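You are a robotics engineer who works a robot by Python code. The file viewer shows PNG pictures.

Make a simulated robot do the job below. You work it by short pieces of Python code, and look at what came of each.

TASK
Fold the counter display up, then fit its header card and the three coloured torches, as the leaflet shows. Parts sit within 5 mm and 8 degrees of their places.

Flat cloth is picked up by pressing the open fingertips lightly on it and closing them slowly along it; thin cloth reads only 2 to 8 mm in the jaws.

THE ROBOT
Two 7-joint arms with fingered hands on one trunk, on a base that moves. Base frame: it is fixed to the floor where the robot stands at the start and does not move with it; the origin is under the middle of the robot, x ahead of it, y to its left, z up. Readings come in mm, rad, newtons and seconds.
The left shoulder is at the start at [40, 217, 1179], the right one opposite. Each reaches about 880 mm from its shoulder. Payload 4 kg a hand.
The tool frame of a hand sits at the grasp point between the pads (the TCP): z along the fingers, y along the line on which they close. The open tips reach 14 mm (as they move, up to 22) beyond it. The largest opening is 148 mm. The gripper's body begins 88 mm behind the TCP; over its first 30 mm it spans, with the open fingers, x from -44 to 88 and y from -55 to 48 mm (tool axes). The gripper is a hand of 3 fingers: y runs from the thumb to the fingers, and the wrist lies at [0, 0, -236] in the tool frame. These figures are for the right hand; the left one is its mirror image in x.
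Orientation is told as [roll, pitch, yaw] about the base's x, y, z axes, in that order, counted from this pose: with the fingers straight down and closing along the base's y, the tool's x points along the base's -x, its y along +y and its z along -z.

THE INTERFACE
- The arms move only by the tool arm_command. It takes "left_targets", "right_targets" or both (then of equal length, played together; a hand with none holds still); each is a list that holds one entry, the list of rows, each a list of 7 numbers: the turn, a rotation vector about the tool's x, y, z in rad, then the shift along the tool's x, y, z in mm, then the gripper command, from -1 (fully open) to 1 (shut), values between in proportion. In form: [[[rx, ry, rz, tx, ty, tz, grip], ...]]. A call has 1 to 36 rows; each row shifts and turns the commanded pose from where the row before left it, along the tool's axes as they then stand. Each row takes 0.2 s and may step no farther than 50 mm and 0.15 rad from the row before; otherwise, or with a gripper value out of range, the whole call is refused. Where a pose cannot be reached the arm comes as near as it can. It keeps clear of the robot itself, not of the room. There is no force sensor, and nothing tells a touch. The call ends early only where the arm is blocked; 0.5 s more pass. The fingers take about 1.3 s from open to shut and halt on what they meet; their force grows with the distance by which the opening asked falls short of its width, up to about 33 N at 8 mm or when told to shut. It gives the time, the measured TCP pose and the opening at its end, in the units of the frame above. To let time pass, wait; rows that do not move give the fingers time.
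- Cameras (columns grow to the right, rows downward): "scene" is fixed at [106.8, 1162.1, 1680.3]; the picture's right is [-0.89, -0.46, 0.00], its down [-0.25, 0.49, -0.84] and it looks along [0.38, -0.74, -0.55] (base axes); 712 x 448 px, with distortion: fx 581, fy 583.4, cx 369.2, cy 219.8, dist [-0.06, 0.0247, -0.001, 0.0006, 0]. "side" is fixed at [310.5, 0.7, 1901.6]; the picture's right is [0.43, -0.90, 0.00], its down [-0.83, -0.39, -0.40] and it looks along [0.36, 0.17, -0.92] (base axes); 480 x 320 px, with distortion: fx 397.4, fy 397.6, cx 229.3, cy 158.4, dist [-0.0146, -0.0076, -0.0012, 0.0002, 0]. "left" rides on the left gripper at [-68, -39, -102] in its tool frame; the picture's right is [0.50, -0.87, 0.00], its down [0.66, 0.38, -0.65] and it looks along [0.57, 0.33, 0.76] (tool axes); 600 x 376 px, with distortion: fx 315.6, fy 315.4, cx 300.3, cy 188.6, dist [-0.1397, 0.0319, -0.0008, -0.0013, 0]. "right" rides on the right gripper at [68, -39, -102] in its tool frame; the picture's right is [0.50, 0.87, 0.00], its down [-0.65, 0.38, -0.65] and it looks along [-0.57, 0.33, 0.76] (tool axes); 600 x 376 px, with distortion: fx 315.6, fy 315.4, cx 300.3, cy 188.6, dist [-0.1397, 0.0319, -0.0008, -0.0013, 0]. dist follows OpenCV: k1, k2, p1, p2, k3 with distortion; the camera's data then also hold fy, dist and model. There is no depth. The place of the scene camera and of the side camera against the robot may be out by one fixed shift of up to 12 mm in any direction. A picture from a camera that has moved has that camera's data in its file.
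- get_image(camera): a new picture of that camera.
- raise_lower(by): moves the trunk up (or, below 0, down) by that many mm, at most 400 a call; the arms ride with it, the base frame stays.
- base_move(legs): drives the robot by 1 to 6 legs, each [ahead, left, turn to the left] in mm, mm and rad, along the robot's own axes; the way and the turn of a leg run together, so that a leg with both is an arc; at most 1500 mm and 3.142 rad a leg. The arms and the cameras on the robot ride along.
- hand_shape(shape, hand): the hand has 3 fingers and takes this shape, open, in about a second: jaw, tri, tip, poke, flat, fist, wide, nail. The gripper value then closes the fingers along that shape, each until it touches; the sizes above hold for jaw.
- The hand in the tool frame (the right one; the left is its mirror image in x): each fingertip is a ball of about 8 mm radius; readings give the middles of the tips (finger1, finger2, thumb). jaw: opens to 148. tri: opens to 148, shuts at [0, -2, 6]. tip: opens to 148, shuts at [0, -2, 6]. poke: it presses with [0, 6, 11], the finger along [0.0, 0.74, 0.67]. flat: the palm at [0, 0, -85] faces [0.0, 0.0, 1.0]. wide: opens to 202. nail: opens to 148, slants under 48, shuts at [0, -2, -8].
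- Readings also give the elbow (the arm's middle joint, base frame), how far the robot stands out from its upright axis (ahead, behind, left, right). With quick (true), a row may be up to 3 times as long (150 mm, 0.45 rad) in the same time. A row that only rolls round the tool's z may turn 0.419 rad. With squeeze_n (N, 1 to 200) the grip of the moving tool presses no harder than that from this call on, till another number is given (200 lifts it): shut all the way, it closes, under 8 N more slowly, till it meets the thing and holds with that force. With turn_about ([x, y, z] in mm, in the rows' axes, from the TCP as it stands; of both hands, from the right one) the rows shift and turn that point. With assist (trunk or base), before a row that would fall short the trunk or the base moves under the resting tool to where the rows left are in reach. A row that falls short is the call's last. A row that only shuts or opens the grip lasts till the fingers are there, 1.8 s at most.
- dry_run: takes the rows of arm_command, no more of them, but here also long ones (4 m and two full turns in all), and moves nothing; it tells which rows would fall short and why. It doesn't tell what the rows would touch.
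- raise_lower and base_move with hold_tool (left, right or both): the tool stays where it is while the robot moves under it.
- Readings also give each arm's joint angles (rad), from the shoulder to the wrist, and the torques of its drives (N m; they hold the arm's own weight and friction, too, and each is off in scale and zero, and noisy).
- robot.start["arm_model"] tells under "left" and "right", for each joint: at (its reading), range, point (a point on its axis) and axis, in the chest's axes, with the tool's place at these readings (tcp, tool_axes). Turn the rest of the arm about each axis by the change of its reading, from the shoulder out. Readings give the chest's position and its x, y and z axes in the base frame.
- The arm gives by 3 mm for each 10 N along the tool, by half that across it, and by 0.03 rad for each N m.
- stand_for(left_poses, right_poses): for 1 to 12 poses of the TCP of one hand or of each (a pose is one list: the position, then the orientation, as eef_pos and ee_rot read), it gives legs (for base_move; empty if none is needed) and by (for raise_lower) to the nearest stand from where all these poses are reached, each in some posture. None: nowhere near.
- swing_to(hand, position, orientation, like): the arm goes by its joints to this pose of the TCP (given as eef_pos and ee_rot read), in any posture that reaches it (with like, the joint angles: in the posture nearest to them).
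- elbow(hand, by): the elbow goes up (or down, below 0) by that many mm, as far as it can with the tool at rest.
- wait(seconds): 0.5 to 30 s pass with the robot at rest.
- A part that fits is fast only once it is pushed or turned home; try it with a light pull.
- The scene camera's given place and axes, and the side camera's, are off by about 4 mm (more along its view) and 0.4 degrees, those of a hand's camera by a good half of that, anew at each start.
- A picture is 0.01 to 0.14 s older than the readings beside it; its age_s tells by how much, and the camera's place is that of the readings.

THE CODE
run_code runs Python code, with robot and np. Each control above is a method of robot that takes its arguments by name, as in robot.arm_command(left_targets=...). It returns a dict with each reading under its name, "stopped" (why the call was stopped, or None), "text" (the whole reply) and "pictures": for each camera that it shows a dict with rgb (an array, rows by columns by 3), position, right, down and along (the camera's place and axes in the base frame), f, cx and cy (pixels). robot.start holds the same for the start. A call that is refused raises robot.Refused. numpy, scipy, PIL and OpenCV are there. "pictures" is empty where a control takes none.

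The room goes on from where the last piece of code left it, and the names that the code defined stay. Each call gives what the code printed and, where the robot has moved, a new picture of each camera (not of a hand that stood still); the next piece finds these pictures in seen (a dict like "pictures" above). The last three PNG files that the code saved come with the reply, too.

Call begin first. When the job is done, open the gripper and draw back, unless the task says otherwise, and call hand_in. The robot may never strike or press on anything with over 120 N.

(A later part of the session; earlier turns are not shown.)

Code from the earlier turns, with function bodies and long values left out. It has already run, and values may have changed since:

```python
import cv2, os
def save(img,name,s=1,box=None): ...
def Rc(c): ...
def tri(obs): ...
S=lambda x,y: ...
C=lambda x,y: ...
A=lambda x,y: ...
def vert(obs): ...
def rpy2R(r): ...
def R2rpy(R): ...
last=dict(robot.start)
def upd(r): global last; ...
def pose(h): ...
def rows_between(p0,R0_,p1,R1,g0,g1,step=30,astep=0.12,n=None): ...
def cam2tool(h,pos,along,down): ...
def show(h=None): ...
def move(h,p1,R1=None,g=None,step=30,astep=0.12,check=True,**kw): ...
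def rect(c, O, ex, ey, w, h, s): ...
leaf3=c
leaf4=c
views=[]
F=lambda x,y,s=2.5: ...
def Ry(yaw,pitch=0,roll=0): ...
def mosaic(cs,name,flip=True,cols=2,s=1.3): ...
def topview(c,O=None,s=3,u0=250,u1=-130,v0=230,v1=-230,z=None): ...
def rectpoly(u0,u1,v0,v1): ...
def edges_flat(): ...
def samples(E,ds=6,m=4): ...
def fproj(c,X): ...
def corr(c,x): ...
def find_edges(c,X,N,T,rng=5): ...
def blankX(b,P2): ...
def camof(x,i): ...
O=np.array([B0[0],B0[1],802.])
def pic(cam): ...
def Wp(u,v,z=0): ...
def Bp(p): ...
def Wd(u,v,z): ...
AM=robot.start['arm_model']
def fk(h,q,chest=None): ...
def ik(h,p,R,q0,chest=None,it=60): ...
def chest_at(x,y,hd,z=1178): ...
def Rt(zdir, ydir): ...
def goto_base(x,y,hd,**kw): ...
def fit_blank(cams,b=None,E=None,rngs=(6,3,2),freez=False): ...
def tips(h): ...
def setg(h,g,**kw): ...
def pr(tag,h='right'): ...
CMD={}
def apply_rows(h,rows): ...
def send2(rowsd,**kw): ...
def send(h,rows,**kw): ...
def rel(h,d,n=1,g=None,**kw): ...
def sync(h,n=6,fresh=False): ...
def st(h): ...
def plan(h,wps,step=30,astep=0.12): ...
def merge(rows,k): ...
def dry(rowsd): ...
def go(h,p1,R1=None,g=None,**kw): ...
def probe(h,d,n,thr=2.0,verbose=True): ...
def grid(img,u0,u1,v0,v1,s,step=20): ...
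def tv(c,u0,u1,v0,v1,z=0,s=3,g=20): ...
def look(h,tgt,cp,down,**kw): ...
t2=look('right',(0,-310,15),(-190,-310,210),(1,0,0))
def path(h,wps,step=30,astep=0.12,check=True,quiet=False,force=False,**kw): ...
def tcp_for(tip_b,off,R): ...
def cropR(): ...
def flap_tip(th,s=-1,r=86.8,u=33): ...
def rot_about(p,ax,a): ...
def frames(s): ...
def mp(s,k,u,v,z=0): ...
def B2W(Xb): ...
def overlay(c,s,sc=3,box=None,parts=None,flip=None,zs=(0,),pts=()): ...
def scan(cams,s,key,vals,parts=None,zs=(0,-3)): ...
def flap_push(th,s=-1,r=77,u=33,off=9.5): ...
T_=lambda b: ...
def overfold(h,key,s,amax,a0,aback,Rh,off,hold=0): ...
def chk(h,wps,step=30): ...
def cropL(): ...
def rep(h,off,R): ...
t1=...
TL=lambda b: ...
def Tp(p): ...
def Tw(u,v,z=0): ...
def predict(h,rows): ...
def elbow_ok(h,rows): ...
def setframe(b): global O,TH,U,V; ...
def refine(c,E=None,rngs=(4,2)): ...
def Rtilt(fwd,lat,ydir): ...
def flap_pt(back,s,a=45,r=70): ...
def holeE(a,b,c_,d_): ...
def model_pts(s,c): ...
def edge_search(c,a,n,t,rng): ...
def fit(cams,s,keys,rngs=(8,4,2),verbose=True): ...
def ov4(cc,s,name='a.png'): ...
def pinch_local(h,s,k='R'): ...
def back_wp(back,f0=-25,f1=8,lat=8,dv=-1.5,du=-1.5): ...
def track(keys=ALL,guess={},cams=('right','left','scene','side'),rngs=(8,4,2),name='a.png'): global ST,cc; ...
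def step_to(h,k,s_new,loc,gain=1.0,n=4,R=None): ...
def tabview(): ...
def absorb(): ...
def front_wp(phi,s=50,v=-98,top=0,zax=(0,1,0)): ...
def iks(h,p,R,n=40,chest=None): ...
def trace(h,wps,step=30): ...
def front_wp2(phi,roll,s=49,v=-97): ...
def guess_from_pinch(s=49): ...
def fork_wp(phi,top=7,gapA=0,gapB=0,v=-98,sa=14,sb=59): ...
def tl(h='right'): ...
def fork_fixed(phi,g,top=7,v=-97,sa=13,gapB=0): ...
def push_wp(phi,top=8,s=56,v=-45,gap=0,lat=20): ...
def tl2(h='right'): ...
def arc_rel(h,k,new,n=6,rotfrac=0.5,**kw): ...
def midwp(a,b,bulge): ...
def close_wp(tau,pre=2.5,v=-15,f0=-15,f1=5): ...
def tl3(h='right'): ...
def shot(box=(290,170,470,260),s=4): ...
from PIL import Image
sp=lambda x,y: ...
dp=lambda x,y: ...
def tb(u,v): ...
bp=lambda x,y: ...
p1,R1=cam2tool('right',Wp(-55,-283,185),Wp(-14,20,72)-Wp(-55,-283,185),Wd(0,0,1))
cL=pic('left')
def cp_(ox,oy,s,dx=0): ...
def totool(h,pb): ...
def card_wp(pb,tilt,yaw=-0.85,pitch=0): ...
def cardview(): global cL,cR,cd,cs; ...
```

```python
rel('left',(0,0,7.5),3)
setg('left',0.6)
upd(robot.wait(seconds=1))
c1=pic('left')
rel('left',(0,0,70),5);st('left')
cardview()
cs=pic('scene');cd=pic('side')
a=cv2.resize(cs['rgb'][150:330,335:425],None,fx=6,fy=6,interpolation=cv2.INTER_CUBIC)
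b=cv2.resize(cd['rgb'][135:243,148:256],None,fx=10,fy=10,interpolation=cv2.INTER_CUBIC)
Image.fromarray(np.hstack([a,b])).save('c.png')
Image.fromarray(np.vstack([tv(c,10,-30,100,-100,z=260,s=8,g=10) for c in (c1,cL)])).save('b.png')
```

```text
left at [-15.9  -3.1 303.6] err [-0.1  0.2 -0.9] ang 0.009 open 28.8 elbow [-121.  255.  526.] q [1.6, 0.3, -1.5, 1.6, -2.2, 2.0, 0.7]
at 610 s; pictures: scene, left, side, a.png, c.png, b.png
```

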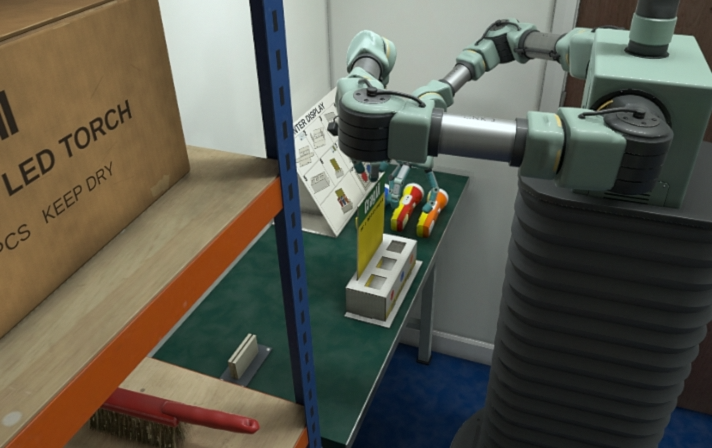

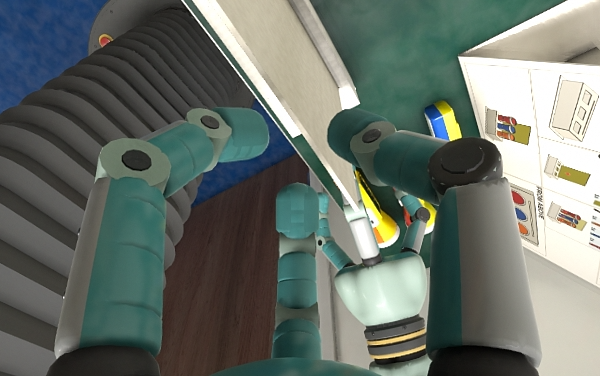

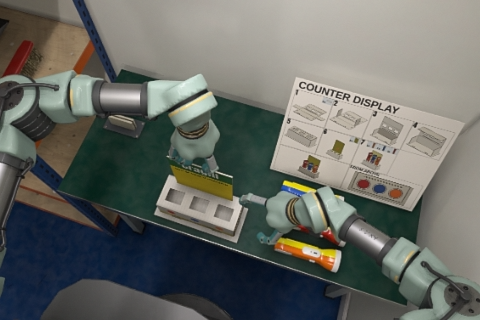

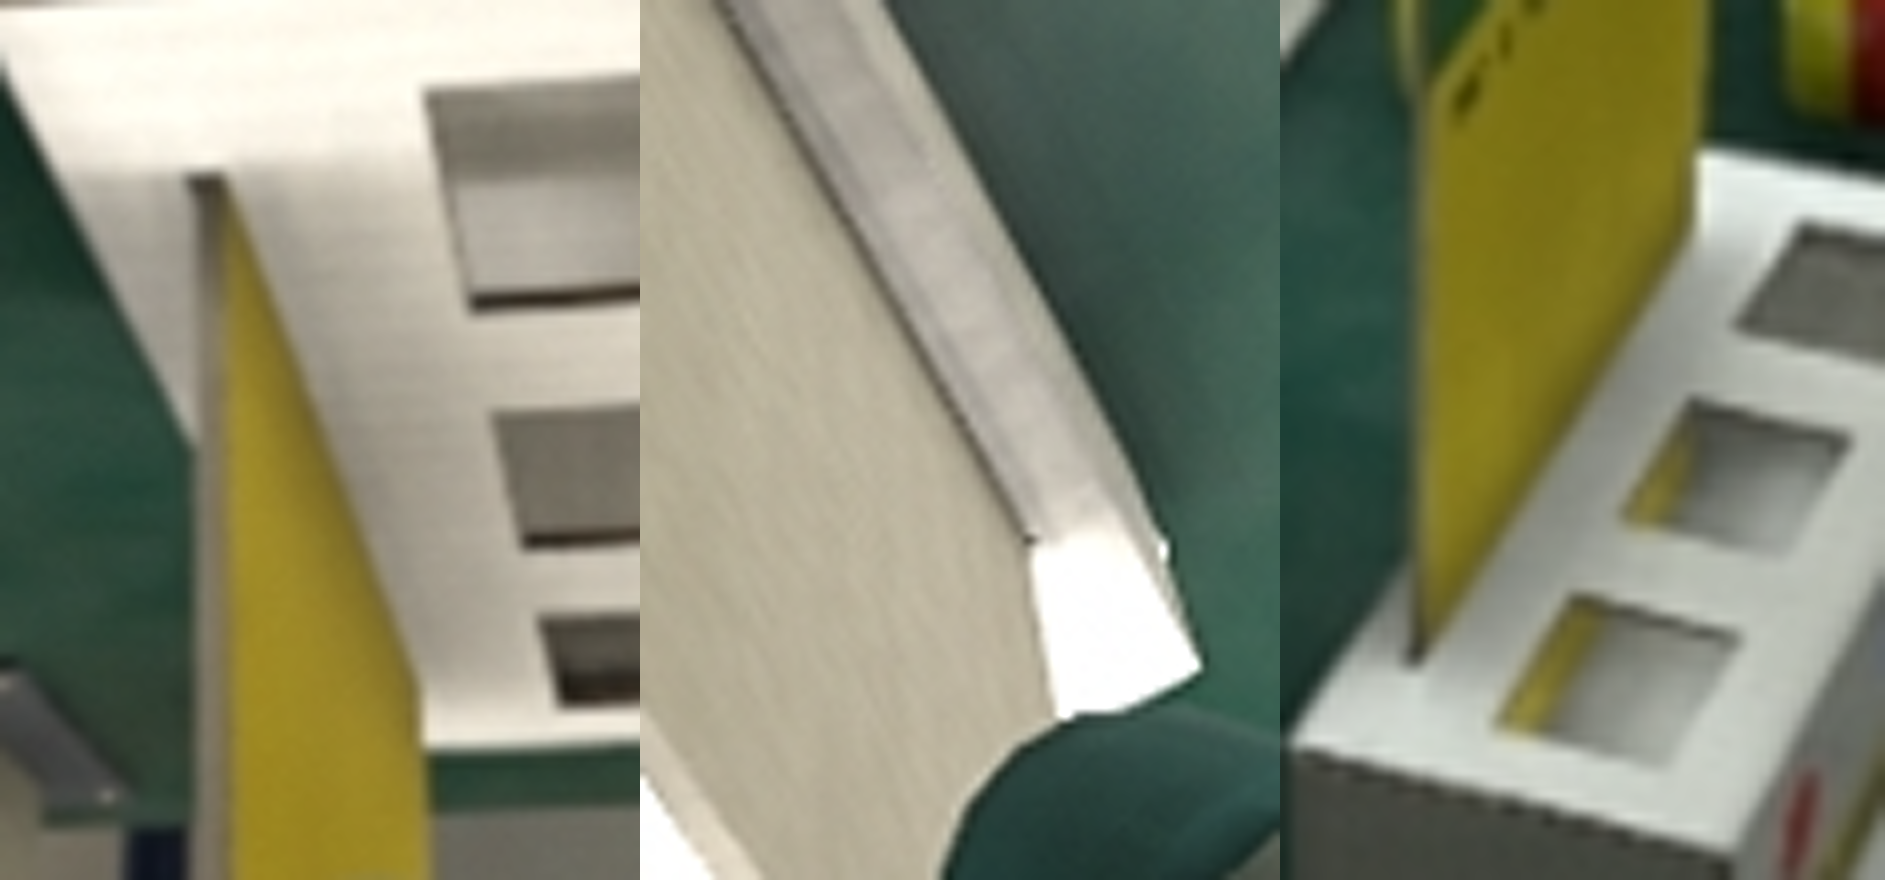

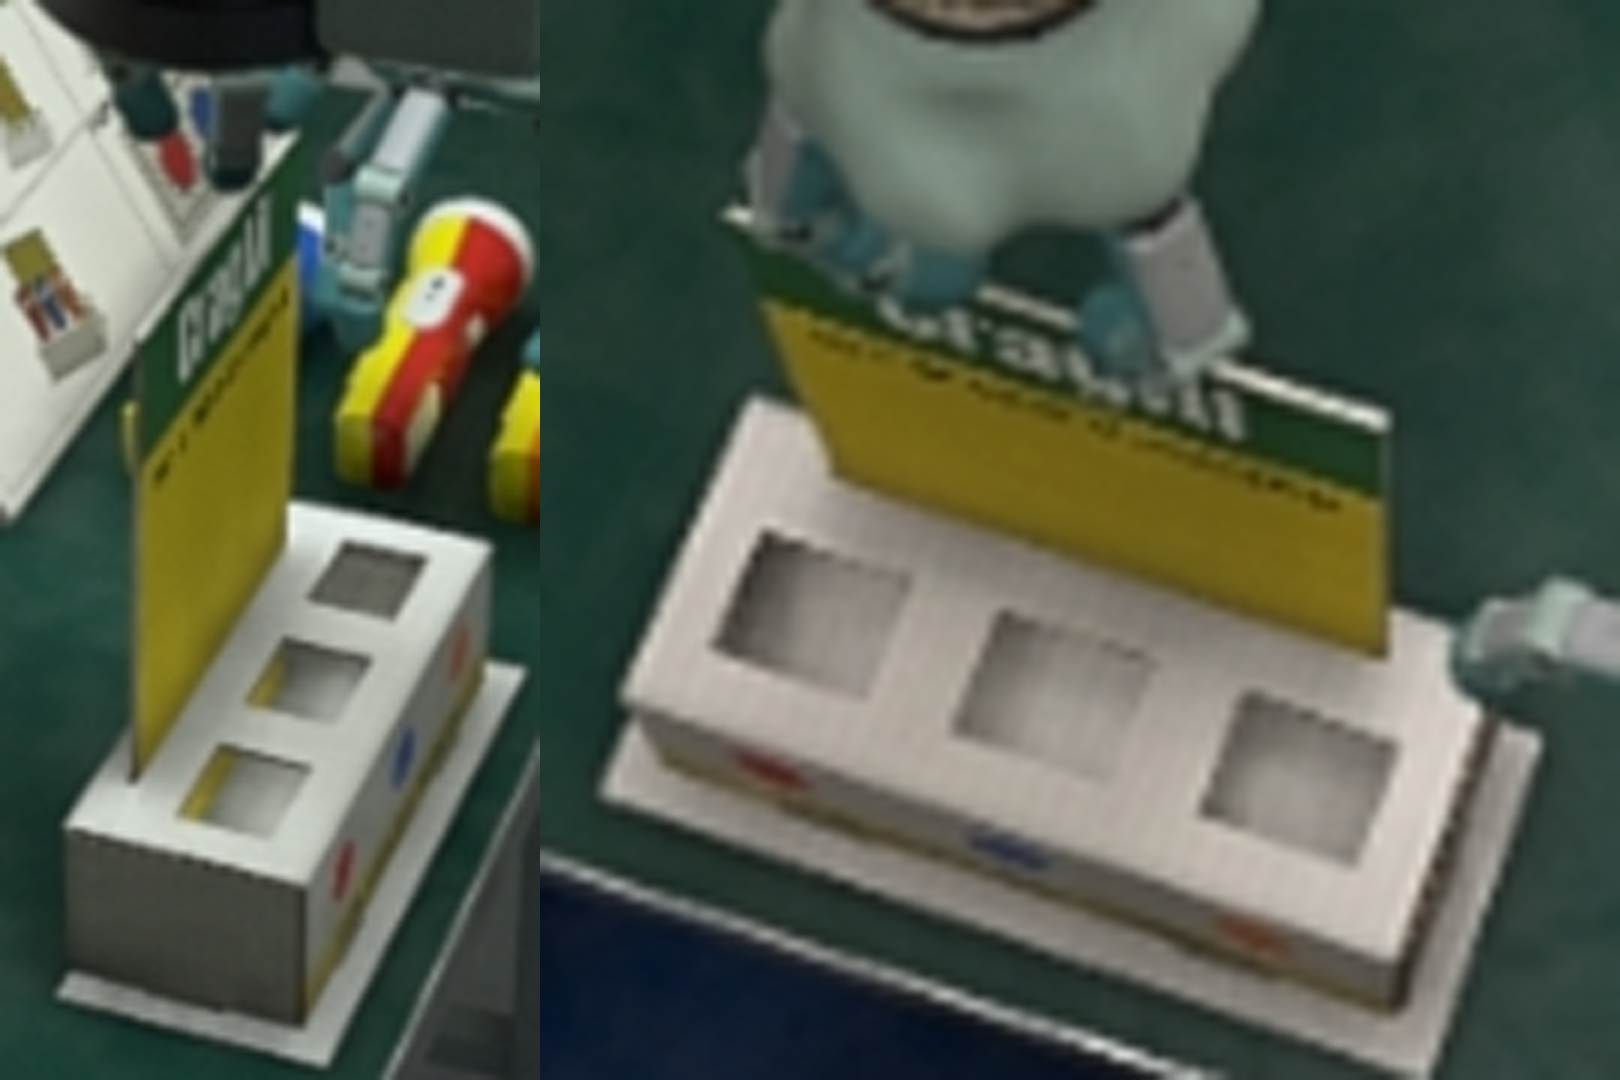

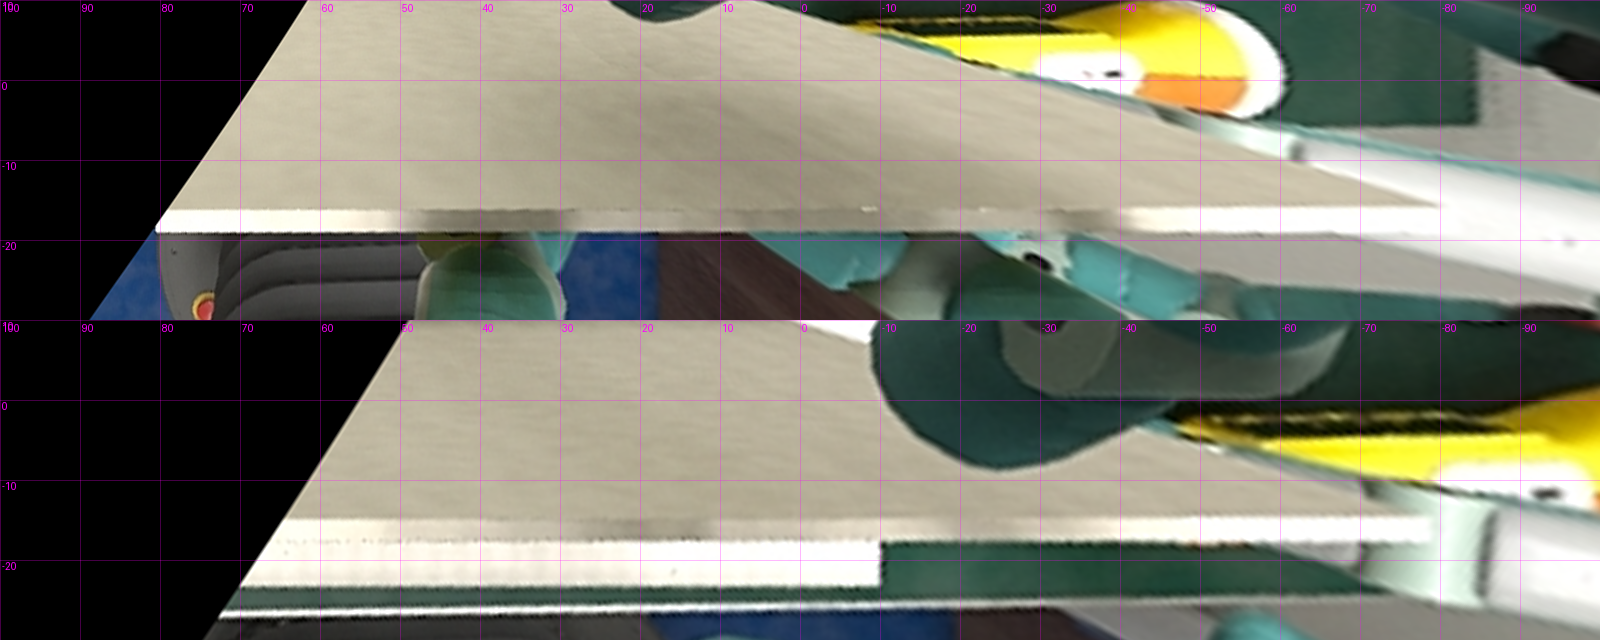

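```python
path('left',[(Wp(-16,-3,335),None),(Wp(-90,110,330),None)])
p1,R1=cam2tool('right',Wp(-40,-370,230),Wp(150,-400,60)-Wp(-40,-370,230),Wd(0,0,1))
print(Bp(p1),[Bp(p1+R1@np.array(t)).round() for t in [[-71,41,6],[71,41,6],[0,-82,6]]])
trace('right',[(Wp(-40,-230,200),None),(p1,R1)])
print([ (k,Bp(v['position']).round()) for k,v in (('t1',t1),('t2',t2))], len(views))
for i,v in enumerate(views): print(i,v['name'],Bp(v['position']).round(),Bp(np.array(v['along'])+O).round(2))
```

```text
left elbow would go to [-166.91  355.64  538.3 ]
Traceback (most recent call last):
  File "code112", line 1, in <module>
    path('left',[(Wp(-16,-3,335),None),(Wp(-90,110,330),None)])
    ~~~~^^^^^^^^^^^^^^^^^^^^^^^^^^^^^^^^^^^^^^^^^^^^^^^^^^^^^^^
  File "code25", line 21, in path
    if check and not force and not elbow_ok(h,rows): raise RuntimeError('elbow')
                                                     ^^^^^^^^^^^^^^^^^^^^^^^^^^^
RuntimeError: elbow
at 610 s; pictures: none, as the robot has not moved
```

```python
path('left',[(Wp(-16,-3,345),None)])
p1,R1=cam2tool('right',Wp(-40,-370,230),Wp(150,-400,60)-Wp(-40,-370,230),Wd(0,0,1))
print(Bp(p1),[Bp(p1+R1@np.array(t)).round() for t in [[-71,41,6],[71,41,6],[0,-82,6]]])
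print([ (k,Bp(v['position']).round()) for k,v in (('t1',t1),('t2',t2))], len(views))
for i,v in enumerate(views): print(i,v['name'],Bp(v['position']).round(),Bp(np.array(v['along'])+O).round(2))
cd=pic('side');save(cd['rgb'],'a.png',8,(265,70,465,220))
Image.fromarray(np.hstack([cv2.resize(t['rgb'],None,fx=1.5,fy=1.5,interpolation=cv2.INTER_CUBIC) for t in (t1,t2)])).save('b.png')
```

```text
left at [-17.3  -4.  343.1] err [-1.3 -1.  -1.9] ang 0.008 open 28.8 elbow [-125.  257.  551.] q [1.7, 0.3, -1.5, 1.6, -2.1, 2.0, 0.6]
[  51.86 -384.03  139.35] [array([ 133., -397.,  144.]), array([  24., -308.,  128.]), array([   1., -448.,  128.])]
Traceback (most recent call last):
  File "code113", line 4, in <module>
    print([ (k,Bp(v['position']).round()) for k,v in (('t1',t1),('t2',t2))], len(views))
                  ~^^^^^^^^^^^^
TypeError: 'int' object is not subscriptable
at 610 s; pictures: scene, left, side
```

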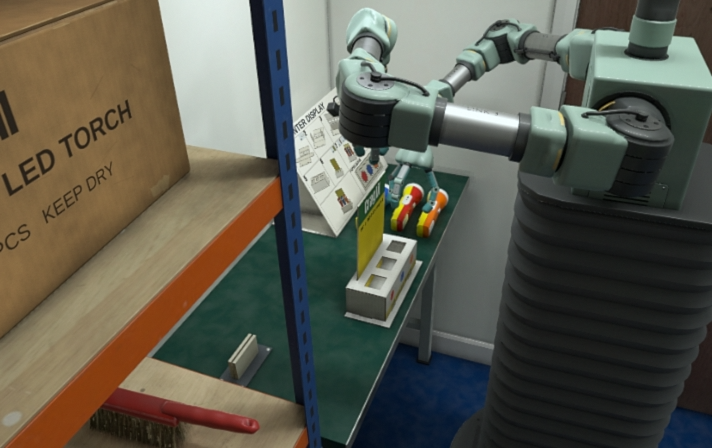

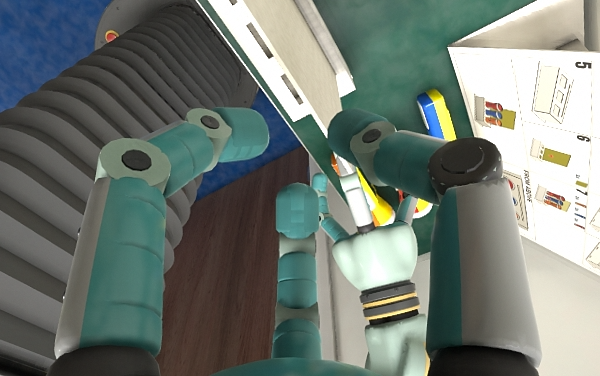

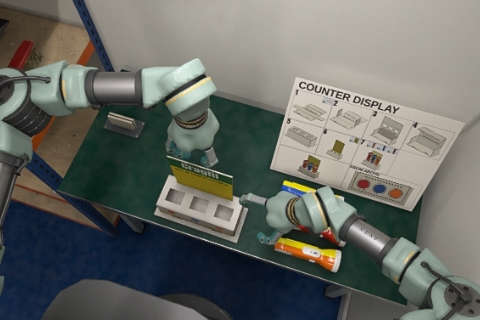

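```python
pics={k:v for k,v in globals().items() if isinstance(v,dict) and 'rgb' in v}
for k,v in pics.items(): print(k,v.get('name'),Bp(v['position']).round(),Bp(np.array(v['along'])+O).round(2))
for i,v in enumerate(views): print(i,v.get('name'),Bp(v['position']).round(),Bp(np.array(v['along'])+O).round(2))
trace('right',[(Wp(-40,-230,200),None),(p1,R1)])
```

```text
cs scene [-399.  993.  876.] [ 0.3  -0.78 -0.55]
c right [-62. -82. 261.] [-0.28  0.57 -0.77]
leaf1 None [ -22. -297.  298.] [ 0.86  0.   -0.51]
sc None [-406.  997.  878.] [ 0.3  -0.78 -0.55]
leaf2 None [  58. -255.  324.] [ 0.86  0.   -0.51]
leaf3 None [  12. -315.  241.] [ 0.86  0.   -0.51]
leaf4 None [  48. -361.  324.] [ 0.76 -0.37 -0.53]
v0 None [ -75. -164.  256.] [ 0.37  0.28 -0.88]
v1 None [ -87. -279.  159.] [ 0.47  0.73 -0.5 ]
cl left [-37. 204. 154.] [ 0.57 -0.4  -0.72]
t2 right [-187. -290.  210.] [ 0.71  0.01 -0.71]
cS scene [-399.  993.  876.] [ 0.3  -0.78 -0.55]
cD side [-328. -180. 1099.] [ 0.38  0.13 -0.92]
cd side [-328. -180. 1099.] [ 0.38  0.13 -0.92]
cA right [ -40. -222.  225.] [ 0.1   0.75 -0.65]
cB left [167. 370. 439.] [-0.33 -0.57 -0.76]
cR right [ -56. -283.  187.] [ 0.13  0.93 -0.34]
cC left [173. 395. 346.] [-0.32 -0.57 -0.76]
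c1 left [ 26.  66. 337.] [-0.33 -0.56 -0.76]
c2 left [175. 395. 438.] [-0.32 -0.57 -0.76]
cs2 scene [-399.  993.  876.] [ 0.3  -0.78 -0.55]
cd2 side [-328. -180. 1099.] [ 0.38  0.13 -0.92]
c0 left [173. 395. 341.] [-0.32 -0.57 -0.76]
cL left [ 26.  65. 405.] [-0.33 -0.56 -0.76]
0 None [ -75. -164.  256.] [ 0.37  0.28 -0.88]
1 None [ -87. -279.  159.] [ 0.47  0.73 -0.5 ]
2 None [ -1. 158. 281.] [ 0.14 -0.43 -0.89]
3 None [-79. 195. 230.] [ 0.27 -0.42 -0.87]
4 None [ 39. 111. 257.] [ 0.32 -0.25 -0.91]
5 None [-113.   88.  211.] [ 0.49 -0.4  -0.78]
6 None [ -12. -121.  274.] [ 0.17  0.4  -0.9 ]
7 None [-130.  -84.  228.] [ 0.41  0.26 -0.87]
8 right [ -67. -286.  289.] [ 0.25  0.   -0.97]
9 right [-187. -290.  210.] [ 0.71  0.01 -0.71]
  q [ 1.48  0.93 -1.88  1.89 -1.73  0.91  1.32] elbow [-218. -541.  472.] wrist [ -59. -333.  374.]
  q [ 1.55  1.02 -1.87  1.91 -1.65  0.99  1.19] elbow [-240. -561.  490.] wrist [ -60. -366.  407.]
  q [ 1.56  1.03 -1.89  1.9  -1.74  0.98  1.45] elbow [-245. -565.  491.] wrist [ -61. -375.  403.]
  q [ 1.56  1.04 -1.91  1.88 -1.83  0.99  1.7 ] elbow [-247. -566.  491.] wrist [ -58. -382.  399.]
  q [ 1.56  1.03 -1.92  1.85 -1.91  1.02  1.93] elbow [-245. -565.  491.] wrist [ -52. -387.  395.]
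  q [ 1.56  1.01 -1.93  1.79 -1.98  1.07  2.14] elbow [-239. -560.  490.] wrist [ -42. -390.  391.]
  q [ 1.55  0.98 -1.94  1.72 -2.02  1.13  2.32] elbow [-231. -554.  489.] wrist [ -27. -393.  386.]
  q [ 1.55  0.94 -1.94  1.62 -2.04  1.2   2.48] elbow [-220. -544.  486.] wrist [  -7. -397.  380.]
  q [ 1.53  0.89 -1.95  1.5  -2.03  1.27  2.6 ] elbow [-207. -531.  483.] wrist [  16. -403.  373.]
  q [ 1.53  0.89 -1.95  1.5  -2.03  1.27  2.6 ] elbow [-207. -531.  483.] wrist [  16. -403.  373.]
right dry True
at 610 s; pictures: scene, side
```

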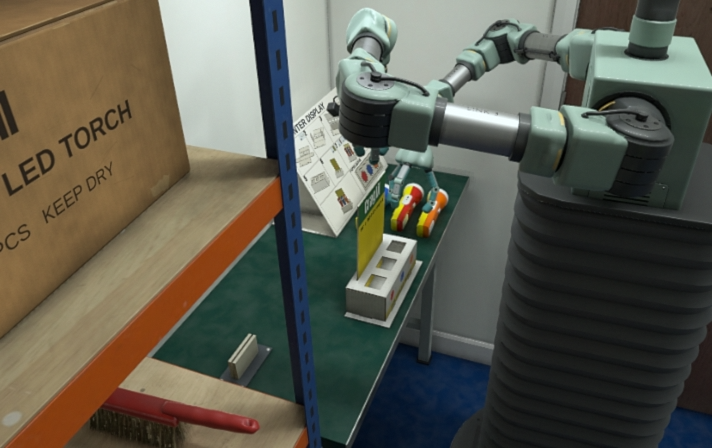

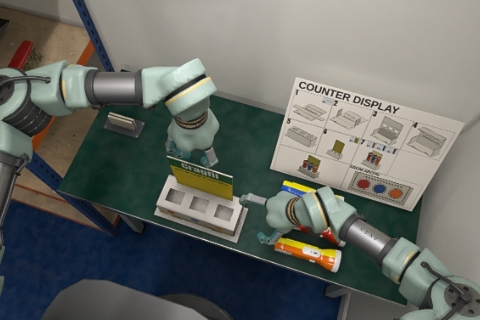

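```python
ez=Tw(278,0,262)-Tw(127,0,0);ez/=np.linalg.norm(ez);ev=Tw(0,-1,0)-Tw(0,0,0)
ims=[rect(c,Tw(127,-270,0)+ez*175,ev,-ez,320,175,5) for c in (leaf3,leaf4)]
Image.fromarray(np.vstack(ims)).save('a.png')
Image.fromarray(np.vstack([cv2.resize(views[i]['rgb'][::-1,::-1],None,fx=2.2,fy=2.2,interpolation=cv2.INTER_CUBIC) for i in (8,9)])).save('b.png')
```

```text
at 610 s; pictures: a.png, b.png
```

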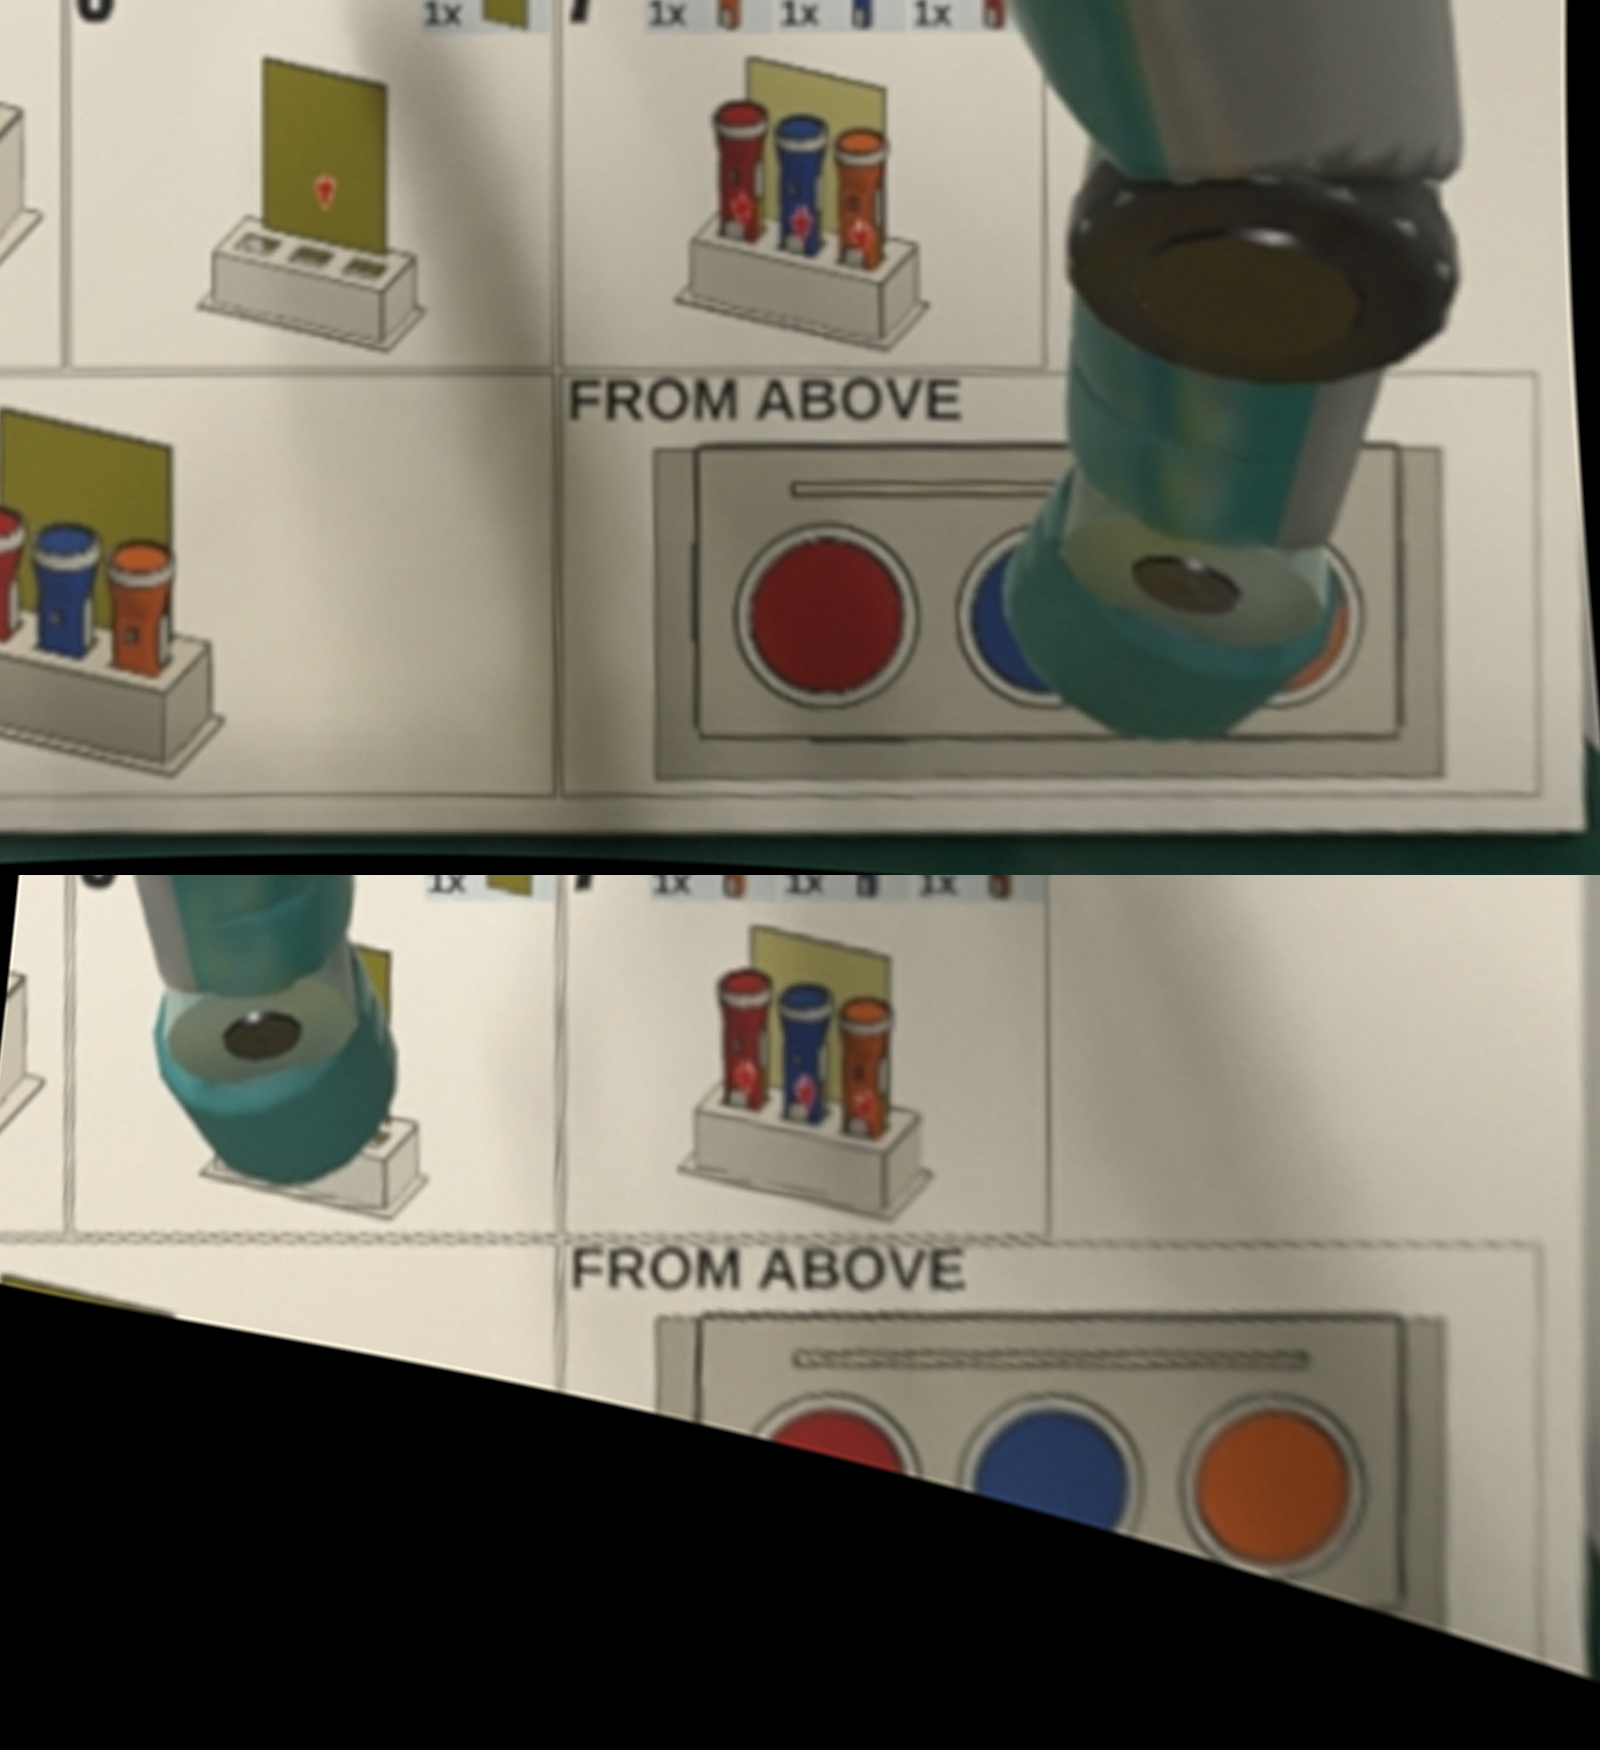

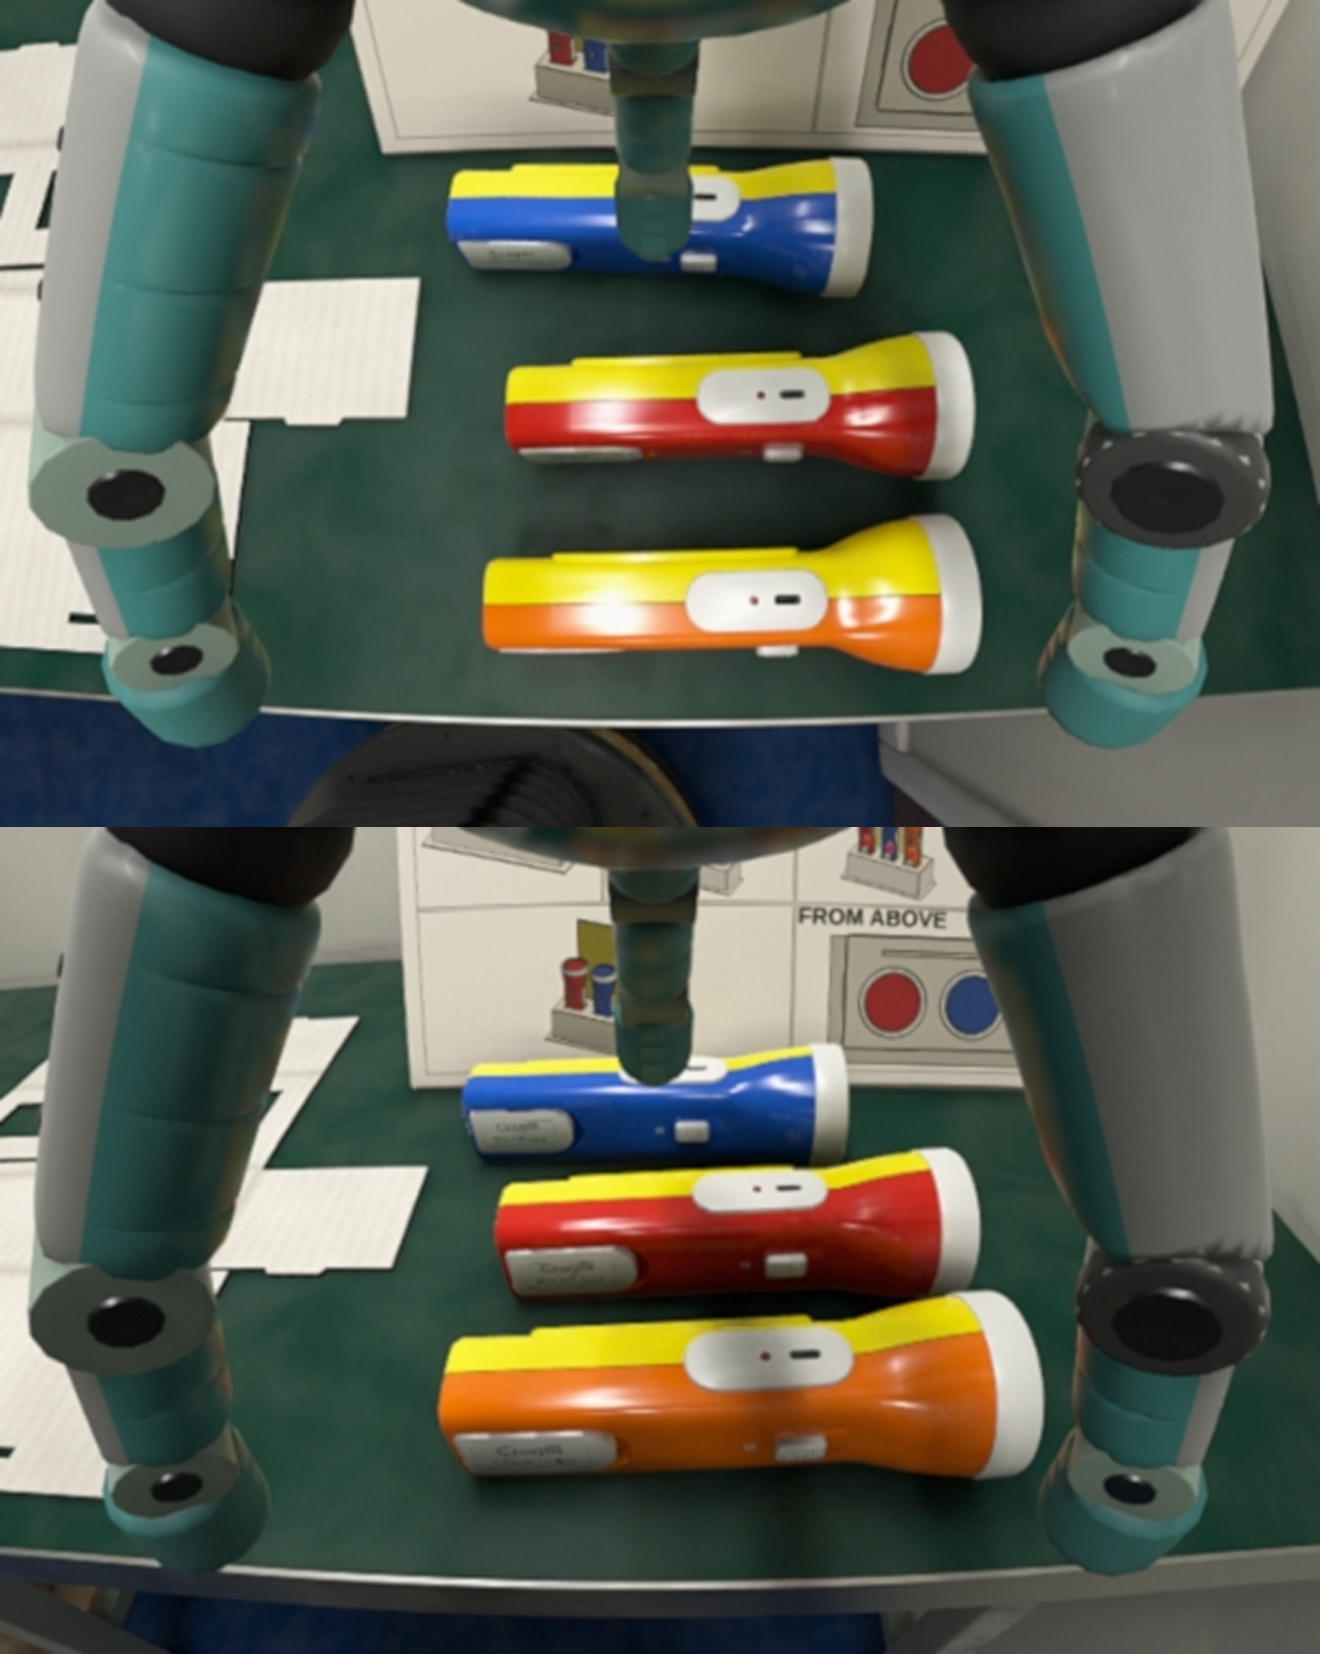

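```python
f8=lambda x,y:(599-((x+.5)/2.2-.5),375-((y+.5)/2.2-.5))
f9=lambda x,y:f8(x,y-827)
D={'orange':dict(tail=[(484,605),(446,1371)],led=[(754,601),(766,1356)],rim=[(941,596),(985,1333)],sw=[(777,653),(802,1448)]),
   'red':dict(tail=[(506,405),(500,1206)],led=[(761,395),(757,1189)],rim=[(935,386),(930,1170)],sw=[(783,455),(787,1266)]),
   'blue':dict(tail=[(449,198),(466,1078)],rim=[(835,192),(814,1056)],sw=[(699,263),(692,1132)])}
for k,d in D.items():
    for n,(a_,b_) in d.items():
        X,e=tri([(views[8],f8(*a_)),(views[9],f9(*b_))]);print(k,n,Bp(X).round(1),e)
Image.fromarray(tv(views[8],130,-120,-180,-430,z=22,s=6,g=10)).save('a.png')
print(AM['right'].keys())
```

```text
orange tail [ -73.9 -225.1   40.3] [0.3, 0.3]
orange led [ -70.9 -318.9   45.3] [0.1, 0.1]
orange rim [ -69.6 -381.4   54. ] [0.2, 0.2]
orange sw [ -89.9 -329.8   26. ] [0.2, 0.2]
red tail [  -0.8 -228.6   39.2] [0.5, 0.5]
red led [   2.5 -322.9   44.9] [0.1, 0.1]
red rim [   4.4 -385.3   53.1] [0.1, 0.1]
red sw [ -15.6 -334.2   23.5] [0.2, 0.2]
blue tail [  88.7 -196.7   38.1] [0.1, 0.1]
blue rim [  83.7 -354.4   52.5] [0.9, 0.9]
blue sw [  66.3 -301.6   23.2] [0.1, 0.1]
dict_keys(['at', 'range', 'point', 'axis', 'slides', 'tcp', 'tool_axes'])
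at 610 s; pictures: a.png
```

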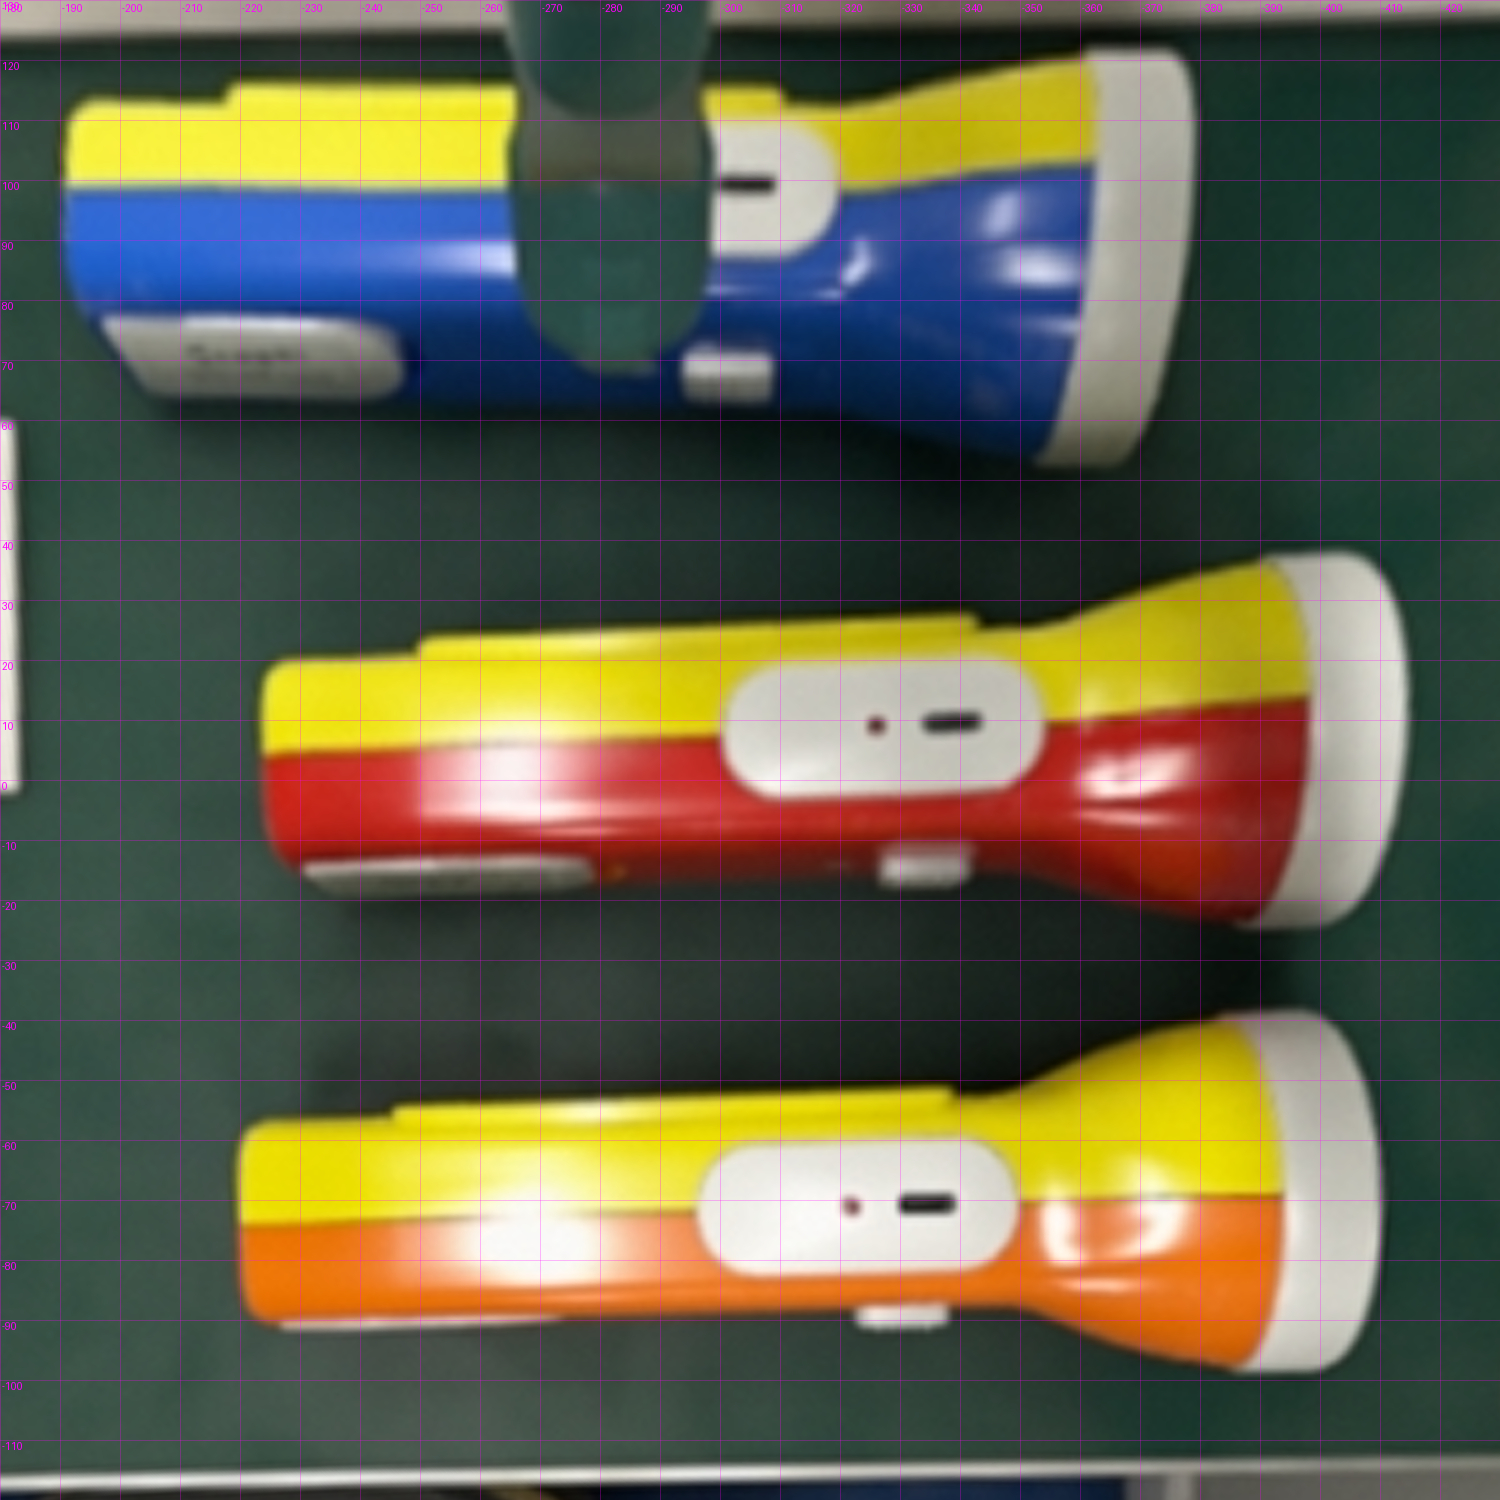

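```python
ims=[];FP={}
for g in (0.32,0.12):
    setg('left',g);c=pic('left');FP[g]=c;print(last['left_opening'],last['left_fingertips'])
    ims.append(cv2.resize(c['rgb'],None,fx=2.5,fy=2.5,interpolation=cv2.INTER_CUBIC))
Image.fromarray(np.vstack(ims)).save('a.png')
```

```text
49.2 [[-27.6, 16.4, 5.8], [28.2, 16.9, 6.1], [0.4, -33.3, 5.4]]
63.9 [[-35.1, 20.6, 6.0], [34.9, 21.3, 5.7], [0.2, -39.7, 5.9]]
at 612 s; pictures: scene, left, side, a.png
```

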